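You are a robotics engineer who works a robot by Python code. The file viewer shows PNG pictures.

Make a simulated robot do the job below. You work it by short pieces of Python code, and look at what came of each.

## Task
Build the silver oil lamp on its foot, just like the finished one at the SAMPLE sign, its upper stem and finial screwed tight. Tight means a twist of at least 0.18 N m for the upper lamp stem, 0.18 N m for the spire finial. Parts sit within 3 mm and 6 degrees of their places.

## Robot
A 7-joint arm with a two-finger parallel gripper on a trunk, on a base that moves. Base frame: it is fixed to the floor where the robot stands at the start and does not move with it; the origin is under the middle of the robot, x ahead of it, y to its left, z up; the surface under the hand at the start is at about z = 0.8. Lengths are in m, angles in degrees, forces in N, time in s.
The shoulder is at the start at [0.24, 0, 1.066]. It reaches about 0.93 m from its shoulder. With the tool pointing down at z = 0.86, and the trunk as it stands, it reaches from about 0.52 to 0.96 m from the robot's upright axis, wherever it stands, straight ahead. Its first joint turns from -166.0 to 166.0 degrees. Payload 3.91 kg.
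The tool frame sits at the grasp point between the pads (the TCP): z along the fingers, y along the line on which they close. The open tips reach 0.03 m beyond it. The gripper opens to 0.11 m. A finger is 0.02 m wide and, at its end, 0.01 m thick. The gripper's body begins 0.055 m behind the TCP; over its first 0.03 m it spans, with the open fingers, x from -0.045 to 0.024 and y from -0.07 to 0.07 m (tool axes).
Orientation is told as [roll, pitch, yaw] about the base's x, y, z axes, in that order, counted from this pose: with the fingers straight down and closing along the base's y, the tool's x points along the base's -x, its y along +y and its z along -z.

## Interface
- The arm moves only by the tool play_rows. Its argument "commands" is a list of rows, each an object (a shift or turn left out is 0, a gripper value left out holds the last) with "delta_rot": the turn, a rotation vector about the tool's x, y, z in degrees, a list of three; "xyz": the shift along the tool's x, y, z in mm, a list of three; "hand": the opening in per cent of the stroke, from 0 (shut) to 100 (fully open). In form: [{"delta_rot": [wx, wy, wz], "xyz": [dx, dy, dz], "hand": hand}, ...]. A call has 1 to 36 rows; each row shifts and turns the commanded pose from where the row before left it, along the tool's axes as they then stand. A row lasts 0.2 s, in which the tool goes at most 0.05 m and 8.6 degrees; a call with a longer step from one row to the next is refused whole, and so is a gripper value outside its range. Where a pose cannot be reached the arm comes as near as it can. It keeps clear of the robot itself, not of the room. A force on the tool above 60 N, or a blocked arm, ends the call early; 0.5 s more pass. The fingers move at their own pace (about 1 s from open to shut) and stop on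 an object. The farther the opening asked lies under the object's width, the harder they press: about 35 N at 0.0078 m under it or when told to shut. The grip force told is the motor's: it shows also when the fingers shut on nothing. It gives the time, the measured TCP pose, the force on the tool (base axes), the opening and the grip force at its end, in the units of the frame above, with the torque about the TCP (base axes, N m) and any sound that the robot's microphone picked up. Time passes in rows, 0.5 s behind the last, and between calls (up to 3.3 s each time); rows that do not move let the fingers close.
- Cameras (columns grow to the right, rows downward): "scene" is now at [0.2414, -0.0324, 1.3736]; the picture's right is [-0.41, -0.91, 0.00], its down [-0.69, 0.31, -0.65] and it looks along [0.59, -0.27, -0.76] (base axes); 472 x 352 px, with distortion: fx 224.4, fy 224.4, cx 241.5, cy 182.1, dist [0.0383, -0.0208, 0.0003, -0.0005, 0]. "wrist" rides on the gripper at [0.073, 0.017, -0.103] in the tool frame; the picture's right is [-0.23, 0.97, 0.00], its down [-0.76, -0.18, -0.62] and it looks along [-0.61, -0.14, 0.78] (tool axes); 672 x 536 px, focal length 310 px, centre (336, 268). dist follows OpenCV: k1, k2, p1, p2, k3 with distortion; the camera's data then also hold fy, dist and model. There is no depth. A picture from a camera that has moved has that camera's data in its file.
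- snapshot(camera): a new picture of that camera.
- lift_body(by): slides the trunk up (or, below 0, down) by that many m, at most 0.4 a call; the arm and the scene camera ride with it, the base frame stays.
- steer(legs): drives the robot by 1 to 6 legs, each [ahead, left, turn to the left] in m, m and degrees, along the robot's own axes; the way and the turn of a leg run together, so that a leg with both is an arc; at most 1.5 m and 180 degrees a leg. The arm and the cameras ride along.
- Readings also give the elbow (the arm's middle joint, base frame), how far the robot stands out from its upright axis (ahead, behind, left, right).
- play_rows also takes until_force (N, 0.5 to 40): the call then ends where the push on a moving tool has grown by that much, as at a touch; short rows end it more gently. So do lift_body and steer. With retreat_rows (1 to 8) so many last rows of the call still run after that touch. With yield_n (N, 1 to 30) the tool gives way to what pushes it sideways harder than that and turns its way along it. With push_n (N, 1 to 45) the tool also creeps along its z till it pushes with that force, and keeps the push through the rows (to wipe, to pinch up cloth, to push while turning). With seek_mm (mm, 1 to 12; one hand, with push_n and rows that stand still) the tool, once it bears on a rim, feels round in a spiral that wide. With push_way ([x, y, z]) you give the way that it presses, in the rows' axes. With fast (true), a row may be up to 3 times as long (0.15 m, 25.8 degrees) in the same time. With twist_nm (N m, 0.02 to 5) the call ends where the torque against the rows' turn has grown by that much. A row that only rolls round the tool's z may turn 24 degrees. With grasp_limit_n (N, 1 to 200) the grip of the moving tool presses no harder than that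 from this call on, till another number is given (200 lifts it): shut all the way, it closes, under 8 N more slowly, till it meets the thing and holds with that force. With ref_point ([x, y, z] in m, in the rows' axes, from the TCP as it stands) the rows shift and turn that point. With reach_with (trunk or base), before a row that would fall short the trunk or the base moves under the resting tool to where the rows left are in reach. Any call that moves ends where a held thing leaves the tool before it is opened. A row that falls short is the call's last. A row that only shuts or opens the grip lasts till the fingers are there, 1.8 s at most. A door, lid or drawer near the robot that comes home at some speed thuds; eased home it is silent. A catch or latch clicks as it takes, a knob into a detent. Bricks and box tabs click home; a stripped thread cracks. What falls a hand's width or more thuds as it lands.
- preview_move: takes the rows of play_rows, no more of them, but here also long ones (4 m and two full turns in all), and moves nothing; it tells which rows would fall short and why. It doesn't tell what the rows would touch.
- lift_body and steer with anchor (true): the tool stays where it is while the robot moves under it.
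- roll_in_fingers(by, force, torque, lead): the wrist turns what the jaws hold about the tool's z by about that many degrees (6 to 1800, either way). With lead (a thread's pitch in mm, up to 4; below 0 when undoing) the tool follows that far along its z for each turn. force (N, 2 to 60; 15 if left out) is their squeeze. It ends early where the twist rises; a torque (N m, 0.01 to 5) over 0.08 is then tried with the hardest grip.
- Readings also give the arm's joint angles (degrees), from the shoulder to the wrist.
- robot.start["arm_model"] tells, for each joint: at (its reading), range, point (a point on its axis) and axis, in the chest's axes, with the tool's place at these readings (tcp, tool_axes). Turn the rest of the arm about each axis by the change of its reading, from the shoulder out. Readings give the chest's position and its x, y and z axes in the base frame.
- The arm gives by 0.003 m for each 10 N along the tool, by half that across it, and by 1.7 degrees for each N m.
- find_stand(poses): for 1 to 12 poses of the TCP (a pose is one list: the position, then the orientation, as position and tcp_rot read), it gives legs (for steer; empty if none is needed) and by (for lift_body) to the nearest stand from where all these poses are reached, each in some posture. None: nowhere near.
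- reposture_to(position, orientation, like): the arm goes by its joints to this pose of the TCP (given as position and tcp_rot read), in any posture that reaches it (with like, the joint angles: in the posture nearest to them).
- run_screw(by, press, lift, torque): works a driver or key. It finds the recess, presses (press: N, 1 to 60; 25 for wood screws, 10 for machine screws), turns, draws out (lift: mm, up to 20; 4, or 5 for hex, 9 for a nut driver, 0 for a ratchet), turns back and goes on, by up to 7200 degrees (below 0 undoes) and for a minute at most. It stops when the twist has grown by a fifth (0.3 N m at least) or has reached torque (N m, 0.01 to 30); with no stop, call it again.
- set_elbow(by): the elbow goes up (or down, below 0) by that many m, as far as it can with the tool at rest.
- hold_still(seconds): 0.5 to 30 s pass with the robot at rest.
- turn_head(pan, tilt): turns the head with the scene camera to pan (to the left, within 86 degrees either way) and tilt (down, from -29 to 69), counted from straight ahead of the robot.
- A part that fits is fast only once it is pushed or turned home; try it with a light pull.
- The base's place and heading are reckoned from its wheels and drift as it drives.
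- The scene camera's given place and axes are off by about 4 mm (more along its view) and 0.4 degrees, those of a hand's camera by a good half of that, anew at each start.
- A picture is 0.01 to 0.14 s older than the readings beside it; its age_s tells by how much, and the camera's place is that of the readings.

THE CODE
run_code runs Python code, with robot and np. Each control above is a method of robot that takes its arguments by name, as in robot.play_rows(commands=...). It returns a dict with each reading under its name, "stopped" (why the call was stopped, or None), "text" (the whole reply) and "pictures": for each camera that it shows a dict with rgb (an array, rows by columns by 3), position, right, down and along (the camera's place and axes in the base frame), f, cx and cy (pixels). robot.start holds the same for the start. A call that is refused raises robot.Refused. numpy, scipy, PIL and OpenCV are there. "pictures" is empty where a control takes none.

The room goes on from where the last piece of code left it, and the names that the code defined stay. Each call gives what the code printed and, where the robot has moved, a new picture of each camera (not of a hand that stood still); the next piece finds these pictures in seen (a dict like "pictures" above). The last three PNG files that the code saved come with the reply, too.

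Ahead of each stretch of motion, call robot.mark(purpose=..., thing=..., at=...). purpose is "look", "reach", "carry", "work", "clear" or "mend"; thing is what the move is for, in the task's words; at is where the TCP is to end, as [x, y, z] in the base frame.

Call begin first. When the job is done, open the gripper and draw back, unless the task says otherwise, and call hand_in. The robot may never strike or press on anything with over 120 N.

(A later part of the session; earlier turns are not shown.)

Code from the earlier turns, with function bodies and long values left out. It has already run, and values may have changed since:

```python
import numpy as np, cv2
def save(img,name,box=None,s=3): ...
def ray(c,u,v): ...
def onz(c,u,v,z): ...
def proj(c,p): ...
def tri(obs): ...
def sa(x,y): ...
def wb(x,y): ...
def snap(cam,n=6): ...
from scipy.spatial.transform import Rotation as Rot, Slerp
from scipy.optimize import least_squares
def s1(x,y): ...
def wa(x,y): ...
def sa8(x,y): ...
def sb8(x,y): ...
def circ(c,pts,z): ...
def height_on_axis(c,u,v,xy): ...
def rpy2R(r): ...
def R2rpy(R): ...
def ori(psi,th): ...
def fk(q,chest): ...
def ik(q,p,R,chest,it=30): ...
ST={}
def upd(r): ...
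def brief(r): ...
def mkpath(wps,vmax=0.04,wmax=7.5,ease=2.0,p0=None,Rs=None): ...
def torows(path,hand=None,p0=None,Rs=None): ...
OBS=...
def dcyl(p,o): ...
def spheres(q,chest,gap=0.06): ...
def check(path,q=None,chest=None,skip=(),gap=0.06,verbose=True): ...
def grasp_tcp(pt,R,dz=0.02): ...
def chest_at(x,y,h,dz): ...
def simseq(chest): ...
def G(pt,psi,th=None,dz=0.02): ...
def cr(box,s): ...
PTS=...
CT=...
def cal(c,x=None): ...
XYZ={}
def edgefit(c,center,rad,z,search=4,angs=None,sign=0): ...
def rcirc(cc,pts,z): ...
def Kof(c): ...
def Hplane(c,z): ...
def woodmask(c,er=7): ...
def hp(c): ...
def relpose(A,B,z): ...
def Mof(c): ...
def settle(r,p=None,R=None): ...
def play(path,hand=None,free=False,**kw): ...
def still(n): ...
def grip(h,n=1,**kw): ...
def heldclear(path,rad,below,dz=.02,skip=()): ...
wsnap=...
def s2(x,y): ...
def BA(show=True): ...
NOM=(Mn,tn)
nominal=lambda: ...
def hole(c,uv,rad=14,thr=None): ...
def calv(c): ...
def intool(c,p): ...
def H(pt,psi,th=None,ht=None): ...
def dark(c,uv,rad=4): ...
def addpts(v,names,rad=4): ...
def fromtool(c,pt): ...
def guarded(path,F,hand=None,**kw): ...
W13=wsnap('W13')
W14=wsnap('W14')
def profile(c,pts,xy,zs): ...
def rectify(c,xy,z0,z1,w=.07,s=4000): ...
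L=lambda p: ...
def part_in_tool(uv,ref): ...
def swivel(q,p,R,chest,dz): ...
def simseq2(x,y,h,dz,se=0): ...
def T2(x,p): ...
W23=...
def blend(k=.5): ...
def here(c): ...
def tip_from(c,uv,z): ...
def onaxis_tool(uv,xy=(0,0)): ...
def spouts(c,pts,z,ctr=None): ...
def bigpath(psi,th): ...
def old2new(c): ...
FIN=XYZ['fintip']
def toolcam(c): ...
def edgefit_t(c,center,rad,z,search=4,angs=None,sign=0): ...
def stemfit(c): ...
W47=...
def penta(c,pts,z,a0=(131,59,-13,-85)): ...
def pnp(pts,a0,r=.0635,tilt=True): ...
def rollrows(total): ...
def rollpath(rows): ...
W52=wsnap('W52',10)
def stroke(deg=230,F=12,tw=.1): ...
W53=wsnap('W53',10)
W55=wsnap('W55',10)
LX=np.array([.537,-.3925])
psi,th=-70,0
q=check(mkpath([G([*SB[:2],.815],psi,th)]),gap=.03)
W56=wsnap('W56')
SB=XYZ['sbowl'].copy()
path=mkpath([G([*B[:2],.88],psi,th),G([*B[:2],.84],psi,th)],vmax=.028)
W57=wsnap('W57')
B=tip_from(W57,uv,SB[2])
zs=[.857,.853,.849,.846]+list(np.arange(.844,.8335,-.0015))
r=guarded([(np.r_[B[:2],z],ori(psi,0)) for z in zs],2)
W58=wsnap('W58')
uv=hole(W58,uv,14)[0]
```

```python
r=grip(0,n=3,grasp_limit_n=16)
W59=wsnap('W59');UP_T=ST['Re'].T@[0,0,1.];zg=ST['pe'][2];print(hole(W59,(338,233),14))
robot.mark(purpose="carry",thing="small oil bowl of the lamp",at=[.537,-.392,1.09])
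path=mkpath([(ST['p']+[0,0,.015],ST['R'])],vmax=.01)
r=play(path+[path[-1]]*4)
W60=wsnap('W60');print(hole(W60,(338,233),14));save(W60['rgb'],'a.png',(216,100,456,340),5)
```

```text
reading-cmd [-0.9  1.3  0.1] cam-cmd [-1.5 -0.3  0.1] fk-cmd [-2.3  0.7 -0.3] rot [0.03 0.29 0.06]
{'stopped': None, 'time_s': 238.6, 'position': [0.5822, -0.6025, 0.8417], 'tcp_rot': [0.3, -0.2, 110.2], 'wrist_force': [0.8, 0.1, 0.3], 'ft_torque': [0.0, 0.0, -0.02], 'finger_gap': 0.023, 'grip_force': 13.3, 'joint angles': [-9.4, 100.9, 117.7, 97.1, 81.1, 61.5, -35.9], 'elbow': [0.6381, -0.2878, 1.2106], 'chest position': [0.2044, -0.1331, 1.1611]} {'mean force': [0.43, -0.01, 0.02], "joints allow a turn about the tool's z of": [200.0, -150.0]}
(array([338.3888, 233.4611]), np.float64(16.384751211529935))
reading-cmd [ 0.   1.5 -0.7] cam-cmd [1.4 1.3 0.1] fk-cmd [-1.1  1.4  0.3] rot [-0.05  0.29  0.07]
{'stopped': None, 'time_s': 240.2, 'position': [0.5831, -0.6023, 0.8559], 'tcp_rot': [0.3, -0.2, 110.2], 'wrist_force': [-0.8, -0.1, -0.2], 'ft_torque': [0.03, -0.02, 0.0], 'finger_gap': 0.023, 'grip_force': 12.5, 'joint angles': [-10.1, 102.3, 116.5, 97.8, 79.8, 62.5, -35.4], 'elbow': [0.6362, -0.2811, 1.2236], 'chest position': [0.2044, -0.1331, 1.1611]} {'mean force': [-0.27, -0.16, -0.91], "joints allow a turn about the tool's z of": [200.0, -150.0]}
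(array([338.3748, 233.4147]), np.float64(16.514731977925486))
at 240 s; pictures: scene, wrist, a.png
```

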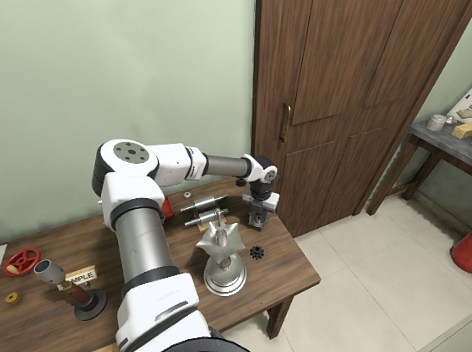

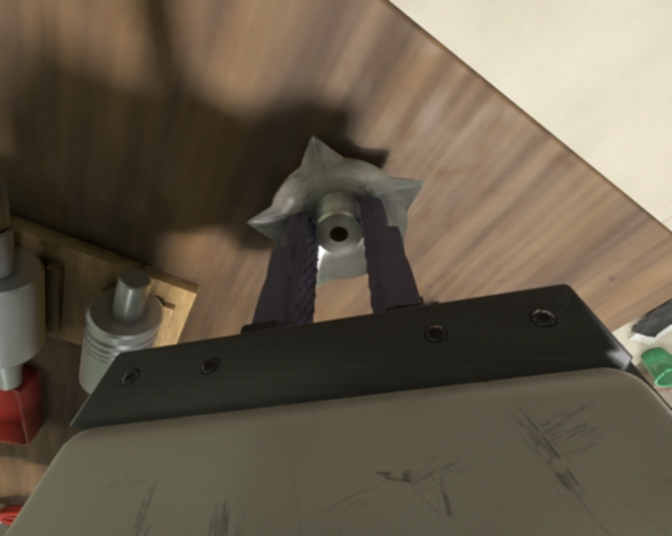

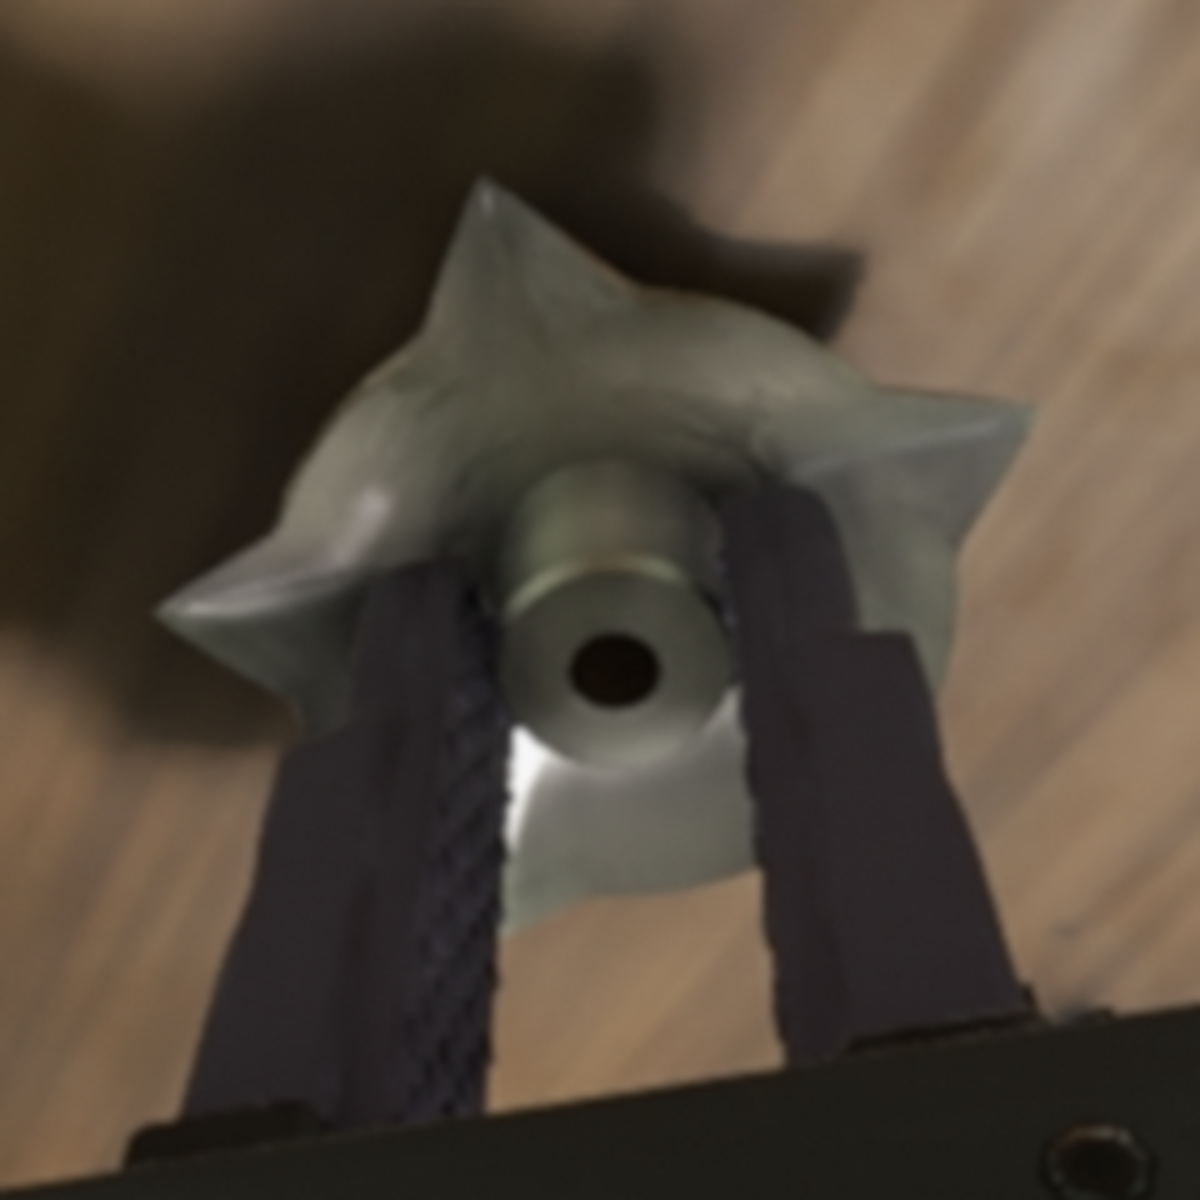

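```python
c60=cr((216,100),5)
top=part_in_tool((338.38,233.43),np.array([0,0,zg-.8214]));Bt=top-UP_T*.0217;print(top*1e3,Bt*1e3,UP_T)
t60=[c60(*p) for p in [(153,613),(484,175),(1040,405)]]
print(spouts(here(W60),t60,.83))
PSS=-86;Rp=ori(PSS,0);TIP2=np.array([.5370,-.3927,1.104])
o,d=ray(cal(CT),341,298);zt=Bt[2]+.018;pt=o+d*(zt-o[2])/d[2];stop=TIP2-Rp@pt;print(pt,stop)
path=mkpath([(ST['p']+[0,0,.06],ST['R']),([.568,-.555,1.10],ori(-79,0)),(stop,Rp)],vmax=.024,wmax=4,ease=5)
q=check(path,gap=.023);heldclear(path,.046,0,Bt[2])
t=robot.preview_move(commands=torows(path+mkpath([H([*TIP2[:2],1.112],PSS,0,Bt)],p0=stop,Rs=Rp)))['text'];print(t)
if t.startswith('every'):
    r=play(path);W61=wsnap('W61');save(W61['rgb'],'a.png',(216,100,456,340),5);print((proj(cal(W61),[TIP2,[*TIP2[:2],1.048]])+.5-[216,100])*5)
```

```text
[-0.8791  0.0462 20.2636] [-0.8294 -0.0517 41.9633] [-0.0023  0.0045 -1.    ]
(array([ 0.5826, -0.6025,  0.045 ]), array([   3.2,  -69.1, -140.4]), array([3.2, 2.9, 3.6]), array([0.045, 0.045, 0.045]))
[-0.0803 -0.0156  0.06  ] [ 0.5271 -0.4739  1.164 ]
rows 20 ikerr 0.0000 q [-40. 122.  73. 118.  55.  88. -19.] elbow [ 0.5947 -0.1187  1.3586] [((0.054, 'elbow', 0), 'rod'), ((0.065, 'upper', 0), 'sample'), ((0.087, 'elbow', 0), 'collar'), ((0.091, 'body', 0), 'roll2')]
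held [((0.036, 19), 'rod'), ((0.075, 17), 'collar'), ((0.077, 10), 'bb'), ((0.094, 0), 'roll2')]
every row is in reach
reading-cmd [-0.7  0.9  1.2] cam-cmd [-0.5  0.7 -0.8] fk-cmd [-2.7  0.6  0.8] rot [0.04 0.01 0.02]
{'stopped': None, 'time_s': 244.8, 'position': [0.5264, -0.473, 1.1652], 'tcp_rot': [0.1, -0.1, 94.1], 'wrist_force': [0.8, 0.4, -0.1], 'ft_torque': [0.02, 0.01, -0.01], 'finger_gap': 0.023, 'grip_force': 13.4, 'joint angles': [-36.0, 112.1, 68.6, 118.0, 60.3, 96.9, -25.1], 'elbow': [0.6274, -0.1282, 1.3077], 'chest position': [0.2045, -0.1331, 1.1613]} {"joints allow a turn about the tool's z of": [200.0, -150.0]}
[[625.3588 990.2283]
 [622.0944 768.9312]]
at 245 s; pictures: scene, wrist, a.png
```

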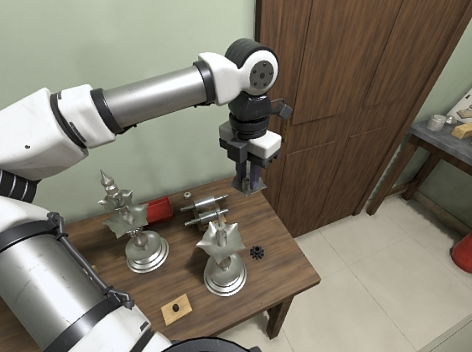

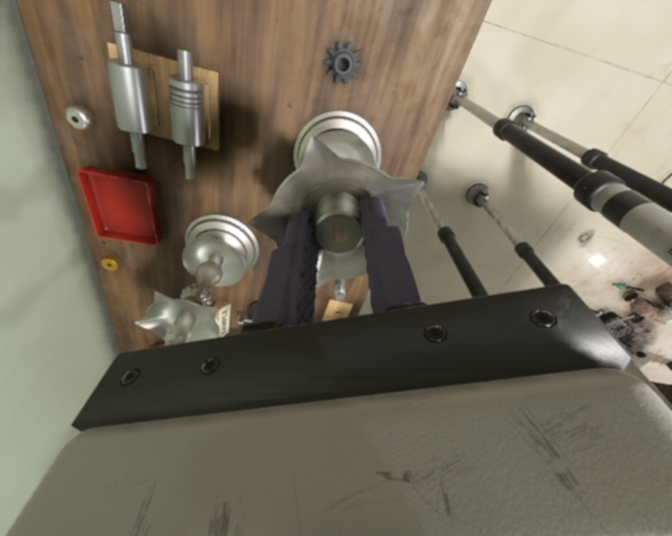

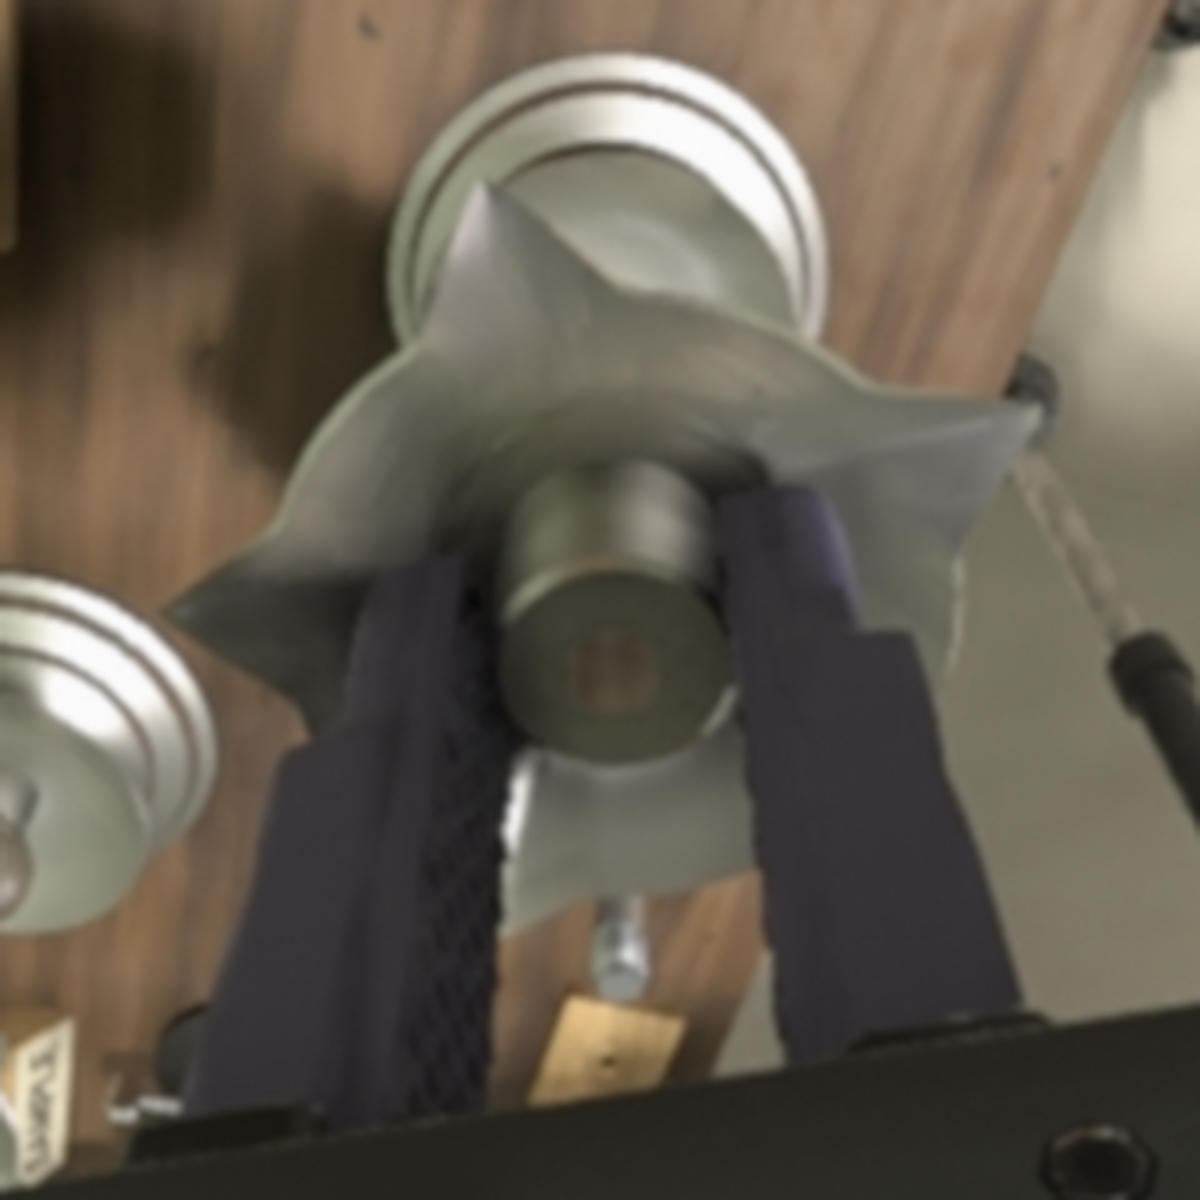

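```python
for z in (1.102,1.103,1.104): print(tip_from(W61,c60(621,981),z))
d=dict(W61);d['position']=ST['p']+ST['Re']@NOM[1]
print('foot',edgefit(d,np.array([.537,-.392,0]),.0653,.803,search=3,angs=np.arange(PSS-100,PSS+80,4))[0])
print('stem in W55',ST['Re'].shape,W55['pe']+W55['tR']@[-.0006,.0003,.0062])
```

```text
[ 0.5379 -0.3931  1.102 ]
[ 0.5377 -0.394   1.103 ]
[ 0.5376 -0.3949  1.104 ]
foot [ 0.5393 -0.3924  0.0656]
stem in W55 (3, 3) [ 0.5366 -0.3913  1.0467]
at 245 s; pictures: none, as the robot has not moved
```

```python
tg=np.array([.5378,-.3932]);PSS=-86.5
path=mkpath([H([.535,-.42,1.119],PSS,0,Bt),H([*tg,1.110],PSS,0,Bt)],vmax=.016)
r=play(path)
zs=list(np.arange(1.1085,1.096,-.0015))+list(np.arange(1.094,1.053,-.004))+list(np.arange(1.052,1.042,-.0015))
r=guarded([H([*tg,z],PSS,0,Bt) for z in zs],3.5)
print('bottom',ST['p']+ST['R']@Bt)
W62=wsnap('W62',10);save(W62['rgb'],'a.png',(216,100,456,340),5)
```

```text
reading-cmd [-1.5 -0.2  1.1] cam-cmd [-0.1 -0.3  0.3] fk-cmd [-2.1 -0.   0.7] rot [-0.05  0.04 -0.04]
{'stopped': None, 'time_s': 246.6, 'position': [0.5363, -0.3942, 1.1531], 'tcp_rot': [0.1, 0.2, 93.6], 'wrist_force': [0.0, -0.2, -0.5], 'ft_torque': [0.05, 0.01, 0.01], 'finger_gap': 0.023, 'grip_force': 13.1, 'joint angles': [-49.8, 107.5, 63.4, 127.7, 59.7, 98.8, -21.1], 'elbow': [0.6146, -0.0482, 1.284], 'chest position': [0.2044, -0.1331, 1.1613]} {"joints allow a turn about the tool's z of": [200.0, -160.0]}
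pose from readings [ 0.5354 -0.3926  1.0908] [ 0.537  -0.3927  1.0913]
{'stopped': "stopped in row 25: the force on the tool changed by as much as was asked; the commanded pose now lies on the row's line, as far along as the tool got", 'time_s': 252.1, 'position': [0.5354, -0.3926, 1.0908], 'tcp_rot': [0.0, 0.2, 93.7], 'wrist_force': [0.2, -0.2, -0.5], 'ft_torque': [0.01, 0.03, 0.05], 'finger_gap': 0.023, 'grip_force': 13.2, 'joint angles': [-50.3, 103.8, 71.2, 132.9, 67.1, 93.7, -22.4], 'elbow': [0.6192, -0.0423, 1.2592], 'chest position': [0.2043, -0.133, 1.1613]} {"joints allow a turn about the tool's z of": [200.0, -160.0], 'stopped in row 25': "the force on the tool changed by as much as was asked; the commanded pose now lies on the row's line, as far along as the tool got"}
bottom [ 0.5378 -0.3932  1.0491]
at 252 s; pictures: scene, wrist, a.png
```

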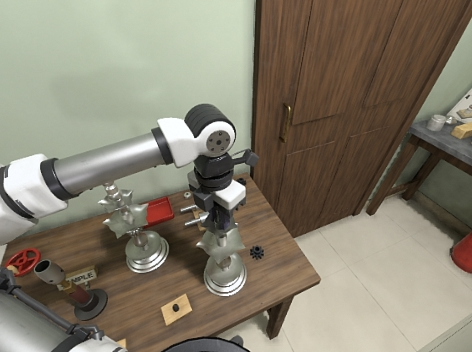

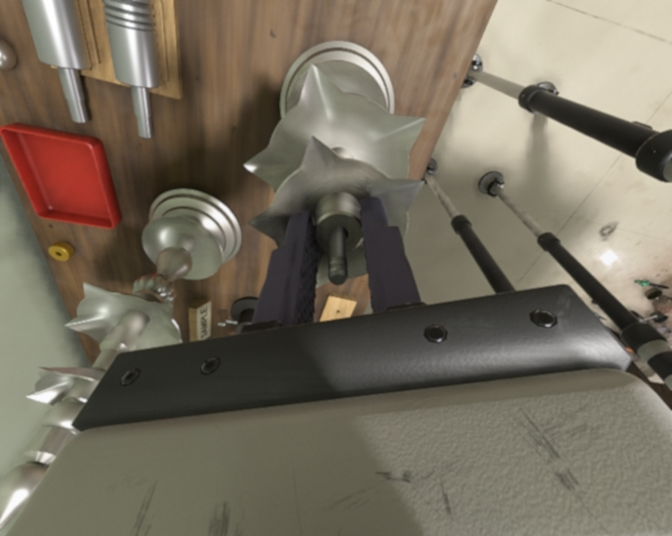

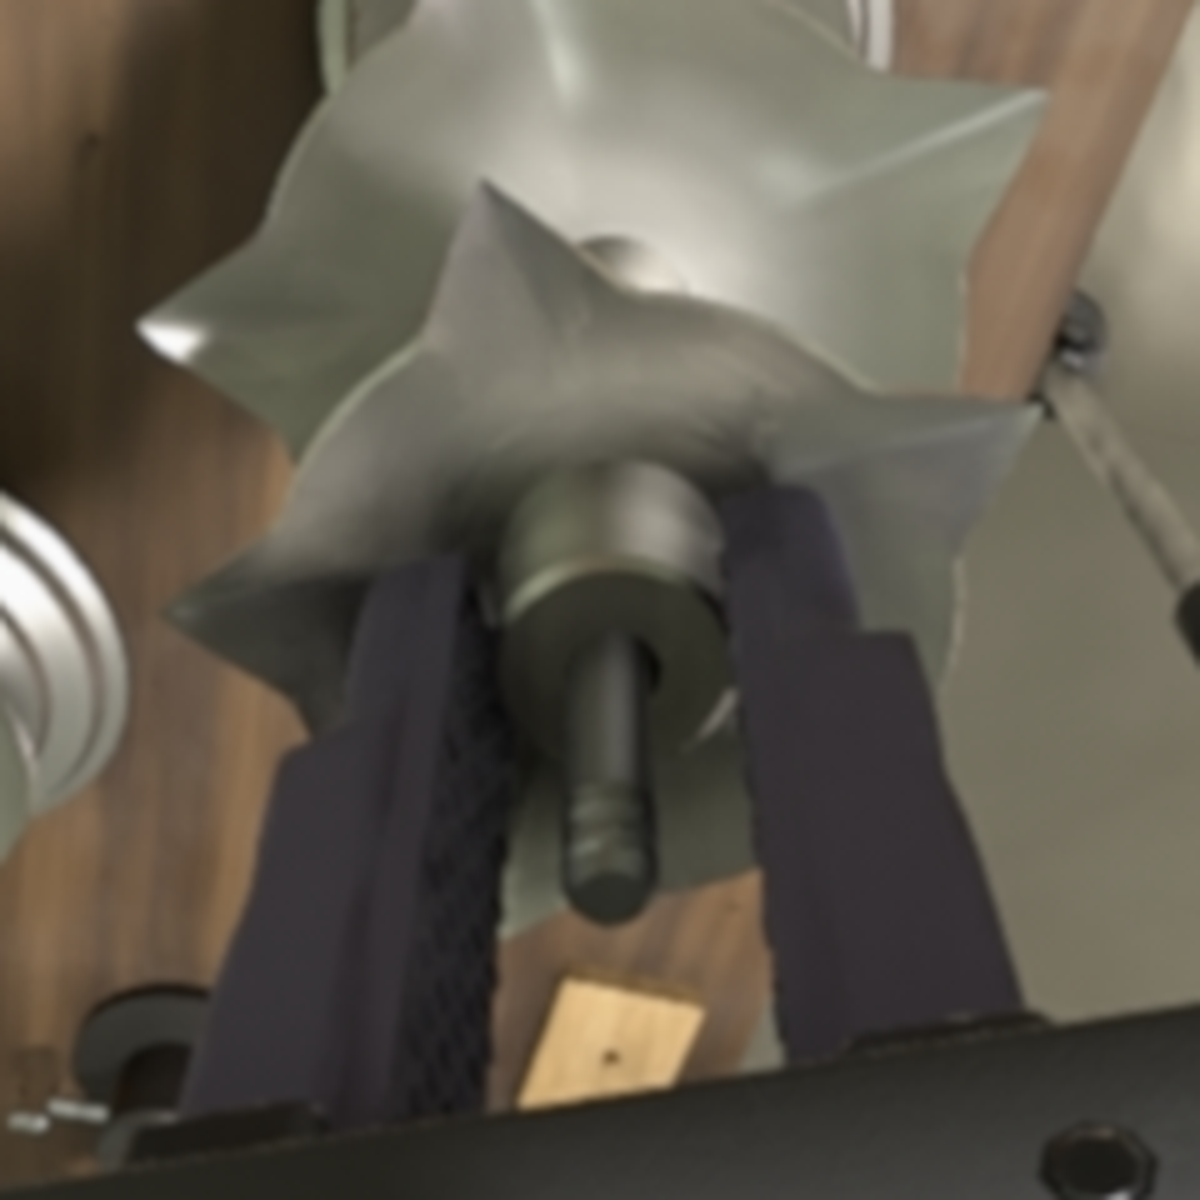

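```python
save(W23['rgb'],'a.png',(0,0,260,470),2.5)
save(W61['rgb'],'b.png',(0,0,260,300),4)
save(W13['rgb'],'c.png',(0,20,260,340),4)
print('tip in tool',onaxis_tool(c60(609,898),(-.0008,-.0003))*1e3,ST['pe'])
```

```text
tip in tool [ -0.7522  -0.513  -13.2982] [ 0.5362 -0.3926  1.0911]
at 252 s; pictures: a.png, b.png, c.png
```

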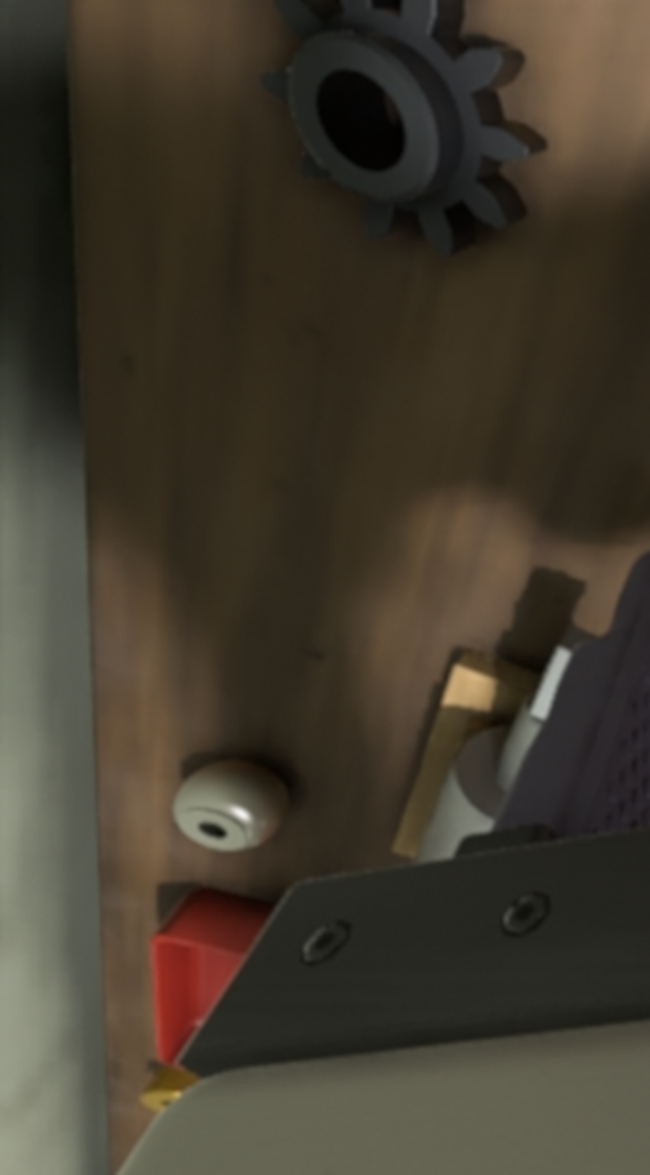

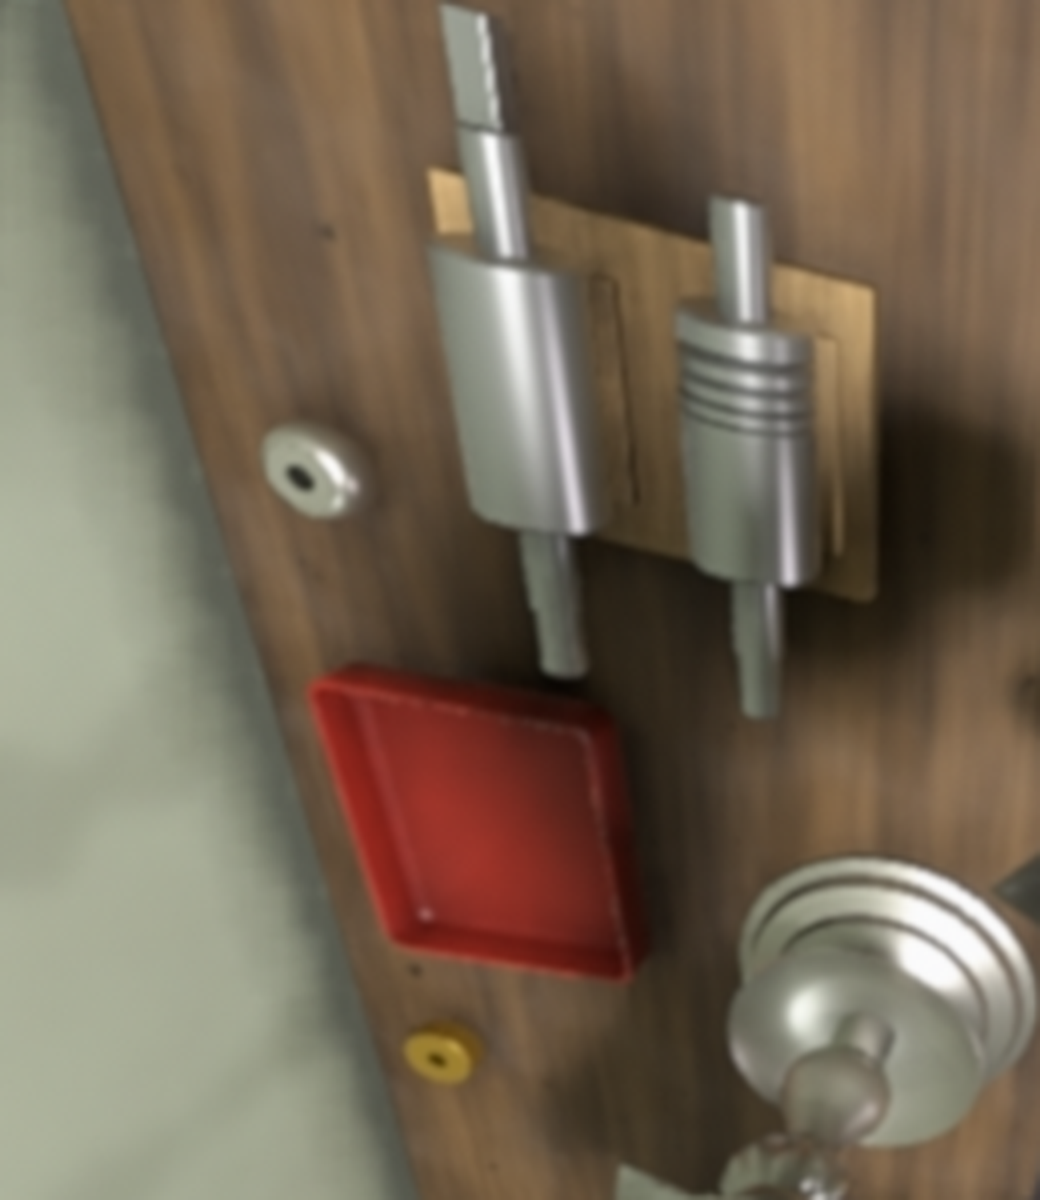

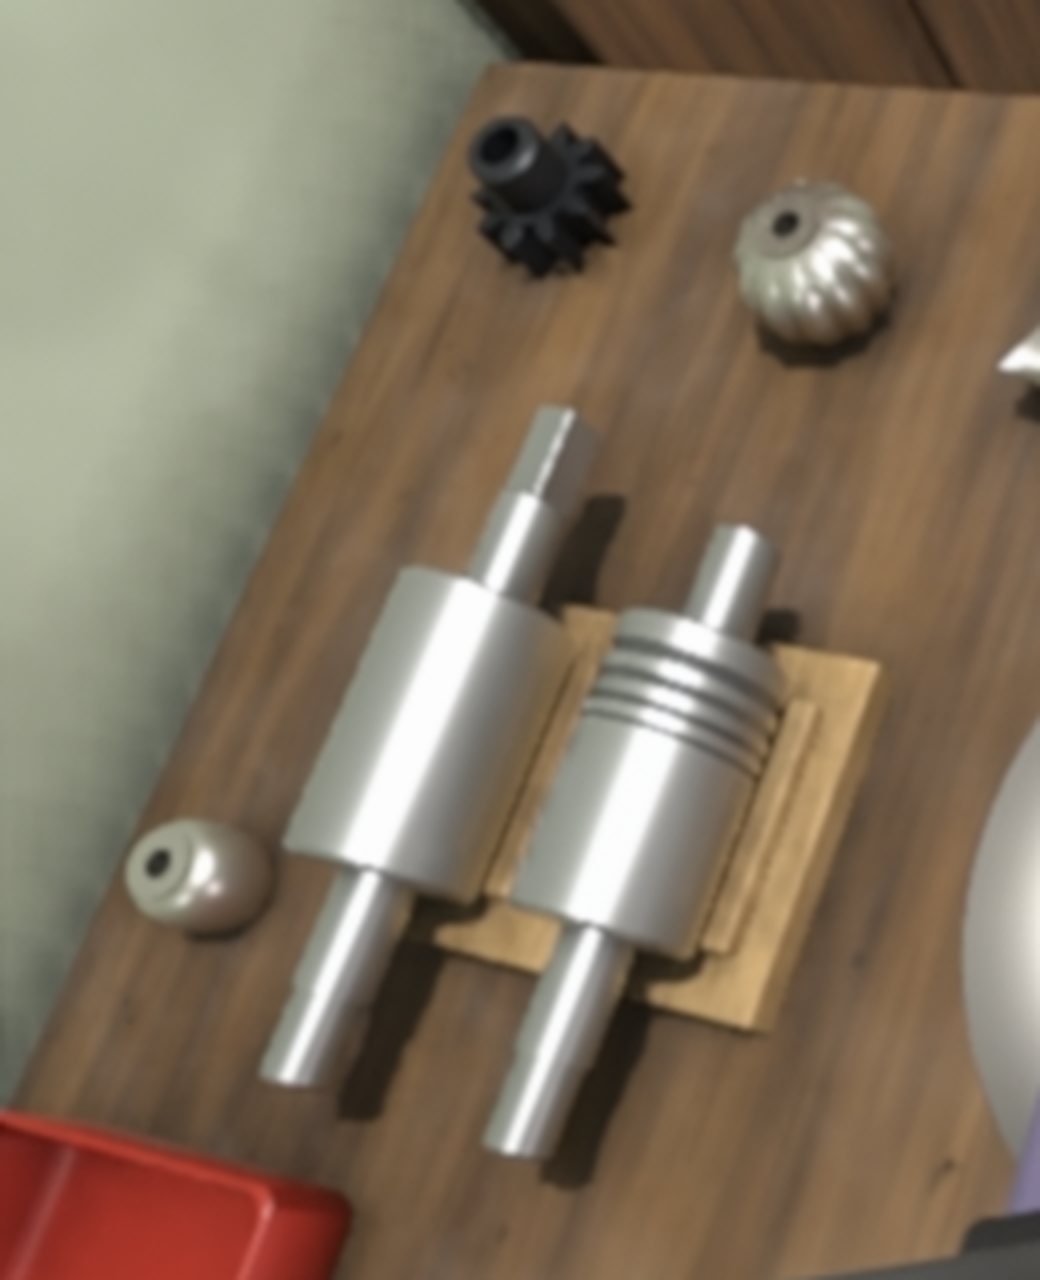

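```python
ca=cr((0,0),2.5);cb_=cr((0,0),4);cc_=cr((0,20),4)
E=np.array([onz(calv(W23),*ca(*p),.80)[:2] for p in [(70,20),(84,500),(97,800),(108,1150)]]+[onz(cal(W61),*cb_(*p),.80)[:2] for p in [(66,5),(200,480),(412,1190)]])
n=np.linalg.svd(E-E.mean(0))[2][1];n*=np.sign(n[0]);WALL=(n,(E@n).mean());print(np.degrees(np.arctan2(n[1],n[0])),E@n,'bead u',XYZ['bead'][:2]@n,XYZ['bead'])
e1=tri([(cal(W61),*cb_(565,665)),(calv(W13),*cc_(295,1075))]);e2=tri([(cal(W61),*cb_(485,135)),(calv(W13),*cc_(533,503))]);print(e1,e2,e1[0][:2]@n,e2[0][:2]@n)
print('barrel',onz(cal(W61),*cb_(510,255),.83),onz(cal(W61),*cb_(538,515),.83),onz(cal(W61),*cb_(745,320),.83),onz(cal(W61),*cb_(755,565),.83))
print('tray',[onz(cal(W61),*cb_(*p),.825) for p in [(312,688),(600,725),(630,980),(395,942)]])
```

```text
-23.18801119310758 [1.0522 1.0526 1.0516 1.0513 1.0529 1.0548 1.0542] bead u 1.00394291231422 [ 0.8758 -0.505   0.8214]
(array([ 0.8178, -0.4349,  0.8295]), [array([ 0.4, -0.5]), array([-1.1,  0.5])]) (array([ 0.7557, -0.5793,  0.8318]), [array([ 1.2, -0.9]), array([-1.8,  0.4])]) 0.9230371549271952 0.9227453679948042
barrel [ 0.7678 -0.5514  0.83  ] [ 0.7999 -0.4828  0.83  ] [ 0.7062 -0.525   0.83  ] [ 0.7355 -0.4565  0.83  ]
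tray [array([ 0.9187, -0.4395,  0.825 ]), array([ 0.8213, -0.41  ,  0.825 ]), array([ 0.8689, -0.3008,  0.825 ]), array([ 0.9575, -0.3341,  0.825 ])]
at 252 s; pictures: none, as the robot has not moved
```

```python
for k in('roll1','roll2'): OBS.pop(k,None)
for i,t in enumerate(np.linspace(0,1,4)):
    OBS['r1_%d'%i]=(.7678+t*.032,-.5514+t*.0686,.02,.85);OBS['r2_%d'%i]=(.7062+t*.0293,-.525+t*.0685,.02,.85)
OBS['wall']=(*(XYZ['bead'][:2]+n*(.049+50)),50,3.0);OBS['tray']=(.892,-.371,.075,.826);OBS['sb']=(*LX,.046,1.068)
BD=XYZ['bead'].copy();PB=np.array([.001,0,.019])
def GB(pt,psi,th): return H(pt,psi,th,PB)
for psi,th in ((-203,-20),(-193,-22),(-188,-25)):
    print('--',psi,th)
    path=mkpath([(ST['p']+[0,0,.03],ST['R']),(ST['p']+[.01,-.012,.058],ori(-92,0)),GB([.68,-.50,1.09],-160,-8),GB([.81,-.51,1.0],psi,th)],vmax=.034,wmax=8,ease=3)
    q=check(path[4:],gap=.045)
    for dz in (0,.07,.15):
        q2=swivel(q,*path[-1],ST['chest'],dz) if dz else q
        check(mkpath([GB([.865,-.503,.88],psi,th),GB([*BD[:2],.812],psi,th)],p0=path[-1][0],Rs=path[-1][1]),q2,gap=.045)
```

```text
-- -203 -20
rows 15 ikerr 0.0000 q [-35.  92.  85.  94. 105.  85. 121.] elbow [ 0.6553 -0.1305  1.1763] [((-0.006, 'elbow', 14), 'sample'), ((0.023, 'finger', 0), 'rod'), ((0.042, 'finger', 2), 'sb'), ((0.056, 'elbow', 14), 'sample_sb')]
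rows 7 ikerr 0.0000 q [-32.  78.  96.  76. 116.  68. 129.] elbow [ 0.6489 -0.1552  1.082 ] [((-0.062, 'elbow', 6), 'sample_sb'), ((-0.03, 'elbow', 5), 'sample'), ((-0.003, 'elbow', 6), 'sample_bb'), ((0.02, 'finger', 6), 'tray')]
rows 7 ikerr 0.0000 q [-29.  88. 109.  76. 105.  59. 126.] elbow [ 0.6571 -0.1659  1.1361] [((-0.038, 'elbow', 6), 'sample'), ((-0.034, 'elbow', 6), 'sample_sb'), ((0.02, 'finger', 6), 'tray'), ((0.028, 'body', 6), 'r1_3')]
rows 7 ikerr 0.0000 q [-23. 101. 128.  76.  88.  44. 124.] elbow [ 0.6539 -0.2033  1.2062] [((-0.034, 'elbow', 6), 'sample'), ((0.015, 'fore', 6), 'sample_sb'), ((0.02, 'finger', 6), 'tray'), ((0.028, 'body', 6), 'r1_3')]
-- -193 -22
rows 14 ikerr 0.0000 q [-34.  93.  86.  95. 107.  86. 109.] elbow [ 0.6558 -0.138   1.1835] [((-0.004, 'elbow', 13), 'sample'), ((0.024, 'finger', 0), 'rod'), ((0.042, 'finger', 2), 'sb'), ((0.06, 'elbow', 13), 'sample_sb')]
rows 7 ikerr 0.0000 q [-30.  79.  98.  77. 119.  69. 116.] elbow [ 0.6504 -0.1618  1.0881] [((-0.062, 'elbow', 6), 'sample_sb'), ((-0.03, 'elbow', 6), 'sample'), ((0.001, 'elbow', 6), 'sample_bb'), ((0.019, 'finger', 5), 'tray')]
rows 7 ikerr 0.0000 q [-28.  89. 110.  77. 108.  60. 111.] elbow [ 0.6575 -0.1749  1.1423] [((-0.037, 'elbow', 5), 'sample'), ((-0.03, 'elbow', 6), 'sample_sb'), ((0.019, 'finger', 5), 'tray'), ((0.023, 'body', 6), 'wall')]
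rows 7 ikerr 0.0000 q [-20. 102. 131.  77.  91.  45. 108.] elbow [ 0.651  -0.2182  1.2155] [((-0.022, 'elbow', 6), 'sample'), ((0.019, 'finger', 5), 'tray'), ((0.023, 'body', 6), 'wall'), ((0.025, 'cam', 6), 'r2_3')]
-- -188 -25
rows 14 ikerr 0.0000 q [-34.  94.  88.  96. 110.  87. 102.] elbow [ 0.6556 -0.1408  1.1889] [((-0.0, 'elbow', 13), 'sample'), ((0.023, 'finger', 0), 'rod'), ((0.042, 'finger', 2), 'sb'), ((0.063, 'elbow', 13), 'sample_sb')]
rows 7 ikerr 0.0000 q [-30.  80. 100.  79. 123.  70. 107.] elbow [ 0.6513 -0.1639  1.0922] [((-0.06, 'elbow', 6), 'sample_sb'), ((-0.028, 'elbow', 6), 'sample'), ((0.002, 'elbow', 6), 'sample_bb'), ((0.018, 'cam', 6), 'r2_2')]
rows 7 ikerr 0.0000 q [-27.  90. 112.  79. 112.  60. 102.] elbow [ 0.6577 -0.1792  1.1471] [((-0.033, 'elbow', 6), 'sample'), ((-0.028, 'elbow', 6), 'sample_sb'), ((0.018, 'cam', 6), 'r2_2'), ((0.018, 'cam', 6), 'r2_3')]
rows 7 ikerr 0.0000 q [-19. 102. 131.  79.  97.  46.  98.] elbow [ 0.6506 -0.2213  1.2156] [((-0.017, 'elbow', 6), 'sample'), ((0.018, 'cam', 6), 'r2_2'), ((0.018, 'cam', 6), 'r2_3'), ((0.019, 'finger', 5), 'tray')]
at 252 s; pictures: none, as the robot has not moved
```

```python
print('pads',[onz(cal(W47),*p,.01)[:2] for p in [(188,172),(120,95),(175,45),(241,140)]],onz(cal(W14),665,378,.01))
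def clearq(q,chest,gap=.042):
    S=spheres(q,chest,gap);C=np.array([s[1] for s in S]);rad=np.array([s[2] for s in S]);arm=np.array([s[0] in('upper','elbow','fore') for s in S])
    D={k:dcyl(C,o)-rad for k,o in OBS.items()}
    a=min((d[arm].min(),k) for k,d in D.items());h=min((d[~arm].min(),k) for k,d in D.items());return a,h
def ik3(q,p,R,chest,q3):
    def res(x):
        qq=np.r_[x[:2],q3,x[2:]];pp,RR,_,_=fk(qq,chest);return np.r_[p-pp,.3*Rot.from_matrix(R@RR.T).as_rotvec()]
    f=least_squares(res,np.r_[q[:2],q[3:]]);return np.r_[f.x[:2],q3,f.x[2:]],np.linalg.norm(f.fun)
uu=n;vv=np.array([-n[1],n[0]])
print('now u,v',np.array([.076,-.080])@uu,np.array([.076,-.080])@vv)
p,R=GB([*BD[:2],.812],-203,-20)
for u in (.10,.15):
    for v in (-.10,-.16,-.22,-.30,-.40,-.50,-.6):
        c=u*uu+v*vv;ch=chest_at(*c,-23,.094);out=[]
        for q3 in (95,110,125,140):
            q,e=ik3(np.array([-20,95,q3,70,95,55,110.]),p,R,ch,q3);a,h=clearq(q,ch);out.append((q3,round(a[0],3),a[1]) if e<1e-3 else None)
        sh=fk(q,ch)[2][1];print(u,v,out,'lamp d %.2f fin d %.2f'%(np.linalg.norm(sh[:2]-LX),np.linalg.norm(sh[:2]-FIN[:2])))
```

```text
pads [array([-0.1328, -0.1573]), array([-0.0102,  0.1314]), array([0.2448, 0.0299]), array([ 0.1085, -0.2696])] [-0.1537 -0.1595  0.01  ]
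now u,v 0.10136051511905954 -0.0436124520612967
0.1 -0.1 [(95, np.float64(-0.044), 'sample_sb'), (110, np.float64(-0.026), 'sample_sb'), (125, np.float64(-0.019), 'sample'), (140, np.float64(0.005), 'sample')] lamp d 0.31 fin d 0.38
0.1 -0.16 [(95, np.float64(-0.023), 'sample_sb'), (110, np.float64(-0.015), 'sample_sb'), (125, np.float64(0.002), 'sample'), (140, np.float64(0.023), 'sample')] lamp d 0.31 fin d 0.43
0.1 -0.22 [(95, np.float64(0.001), 'sample_sb'), (110, np.float64(0.005), 'sample_sb'), (125, np.float64(0.027), 'sample'), (140, np.float64(0.044), 'sample')] lamp d 0.32 fin d 0.48
0.1 -0.3 [(95, np.float64(-0.008), 'sb'), (110, np.float64(0.008), 'sb'), (125, np.float64(0.033), 'sb'), (140, np.float64(0.045), 'rod')] lamp d 0.34 fin d 0.55
0.1 -0.4 [(95, np.float64(-0.064), 'sb'), (110, np.float64(-0.037), 'rod'), (125, np.float64(-0.022), 'rod'), (140, np.float64(0.003), 'rod')] lamp d 0.40 fin d 0.64
0.1 -0.5 [(95, np.float64(-0.049), 'sb'), (110, np.float64(-0.039), 'sb'), (125, np.float64(-0.022), 'sb'), (140, np.float64(-0.005), 'sb')] lamp d 0.47 fin d 0.73
0.1 -0.6 [None, None, None, None] lamp d 0.55 fin d 0.83
0.15 -0.1 [(95, np.float64(-0.063), 'sample_sb'), (110, np.float64(-0.048), 'sample'), (125, np.float64(-0.048), 'sample'), (140, np.float64(-0.005), 'sample')] lamp d 0.26 fin d 0.35
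0.15 -0.16 [(95, np.float64(-0.042), 'sample_sb'), (110, np.float64(-0.027), 'sample_sb'), (125, np.float64(-0.025), 'sample'), (140, np.float64(0.01), 'sample')] lamp d 0.26 fin d 0.40
0.15 -0.22 [(95, np.float64(-0.017), 'sample_sb'), (110, np.float64(-0.013), 'sample_sb'), (125, np.float64(0.001), 'sample'), (140, np.float64(0.028), 'sample')] lamp d 0.27 fin d 0.45
0.15 -0.3 [(95, np.float64(0.013), 'sb'), (110, np.float64(0.019), 'sample_sb'), (125, np.float64(0.041), 'sample'), (140, np.float64(0.059), 'sample')] lamp d 0.30 fin d 0.53
0.15 -0.4 [(95, np.float64(-0.053), 'sb'), (110, np.float64(-0.018), 'sb'), (125, np.float64(0.009), 'rod'), (140, np.float64(0.035), 'rod')] lamp d 0.36 fin d 0.62
0.15 -0.5 [(95, np.float64(-0.071), 'sb'), (110, np.float64(-0.05), 'rod'), (125, np.float64(-0.021), 'rod'), (140, np.float64(0.012), 'rod')] lamp d 0.43 fin d 0.72
0.15 -0.6 [None, None, None, None] lamp d 0.52 fin d 0.82
at 252 s; pictures: none, as the robot has not moved
```

```python
cN=.14*uu-.295*vv;print(cN)
ims=[]
for c in (W47,W52,W53):
    im=c['rgb'][:330].copy()
    for cc0,col in ((cN,(255,0,0)),(np.array([.076,-.08]),(0,0,255))):
        a=np.linspace(0,2*np.pi,90);X=np.c_[cc0[0]+.36*np.cos(a),cc0[1]+.36*np.sin(a),np.zeros(90)]
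        for u_,v_ in proj(cal(c),X): cv2.circle(im,(int(u_),int(v_)),1,col,-1)
    ims.append(im)
save(np.vstack(ims),'a.png',None,1.3)
ch=chest_at(*cN,-23,.094)
ret=mkpath([(ST['p']+[0,0,.085],ST['R'])],vmax=.03);qr=check(ret,gap=.03);p,R=fk(qr,ch)[:2];print(p)
psi,th=-200,-20
path=mkpath([GB([.66,-.58,1.08],-150,-8),GB([.82,-.51,1.0],psi,th)],p0=p,Rs=R,vmax=.034,wmax=8,ease=3)
q=check(path,qr,ch,gap=.042)
for dz in (0,.1,.2):
    q2=swivel(q,*path[-1],ch,dz) if dz else q
    q3_=check(mkpath([GB([.868,-.503,.88],psi,th),GB([*BD[:2],.812],psi,th)],p0=path[-1][0],Rs=path[-1][1]),q2,ch,gap=.042);print(clearq(q3_,ch))
```

```text
[ 0.0125 -0.3263]
rows 5 ikerr 0.0000 q [-50. 109.  61. 125.  57. 101. -20.] elbow [ 0.6091 -0.0498  1.2957] [((-0.0, 'finger', 0), 'sb'), ((0.004, 'finger', 0), 'rod'), ((0.02, 'finger', 0), 'collar'), ((0.073, 'finger', 0), 'bb')]
[ 0.4751 -0.6417  1.1758]
rows 17 ikerr 0.0001 q [-64.  83.  77.  99. 107.  88. 145.] elbow [ 0.5269 -0.2116  1.1254] [((0.05, 'upper', 12), 'sb'), ((0.058, 'elbow', 12), 'rod'), ((0.068, 'elbow', 16), 'sample_sb'), ((0.07, 'elbow', 16), 'sample')]
rows 7 ikerr 0.0000 q [-59.  70.  88.  82. 119.  71. 153.] elbow [ 0.5276 -0.2473  1.0408] [((-0.003, 'elbow', 6), 'bb'), ((0.006, 'elbow', 6), 'sb'), ((0.016, 'elbow', 6), 'sample_bb'), ((0.021, 'finger', 6), 'tray')]
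((np.float64(-0.0028530956565002985), 'bb'), (np.float64(0.020952535067691857), 'tray'))
rows 7 ikerr 0.0000 q [-58.  85. 105.  82. 104.  57. 147.] elbow [ 0.5473 -0.2447  1.121 ] [((0.016, 'elbow', 6), 'sample_sb'), ((0.021, 'finger', 6), 'tray'), ((0.023, 'elbow', 6), 'sb'), ((0.027, 'body', 6), 'wall')]
((np.float64(0.016342257060284707), 'sample_sb'), (np.float64(0.020952511979306126), 'tray'))
rows 7 ikerr 0.0000 q [-50. 101. 127.  82.  84.  39. 146.] elbow [ 0.5651 -0.2848  1.2116] [((0.021, 'finger', 6), 'tray'), ((0.027, 'body', 6), 'wall'), ((0.028, 'body', 6), 'r1_3'), ((0.03, 'body', 6), 'r1_1')]
((np.float64(0.044653423897731206), 'sample'), (np.float64(0.020952487922346146), 'tray'))
at 252 s; pictures: a.png
```

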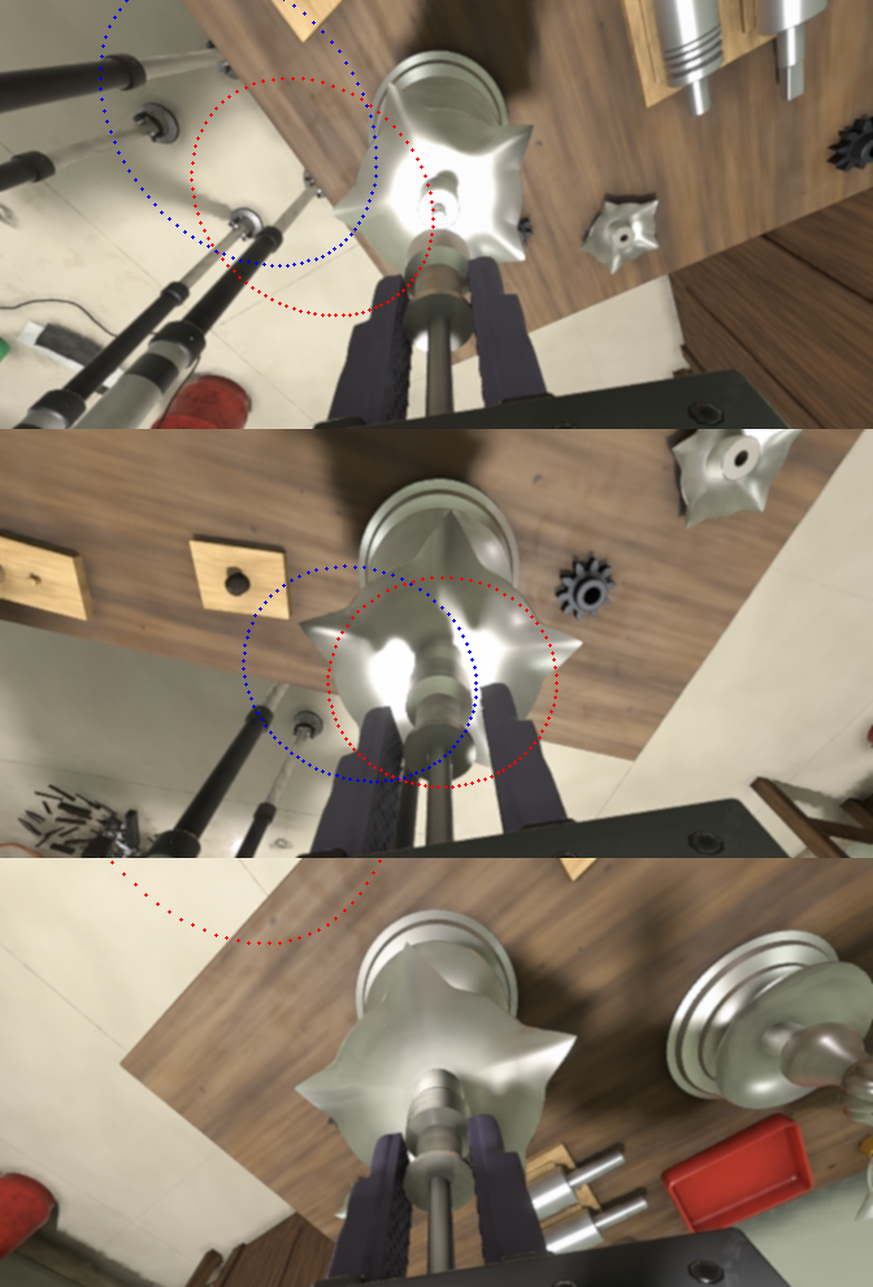

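```python
import inspect
c=snap('scene'); save(c['rgb'],'s.png',None,2)
w=wsnap('w.png')
```

```text
at 252 s; pictures: s.png
```

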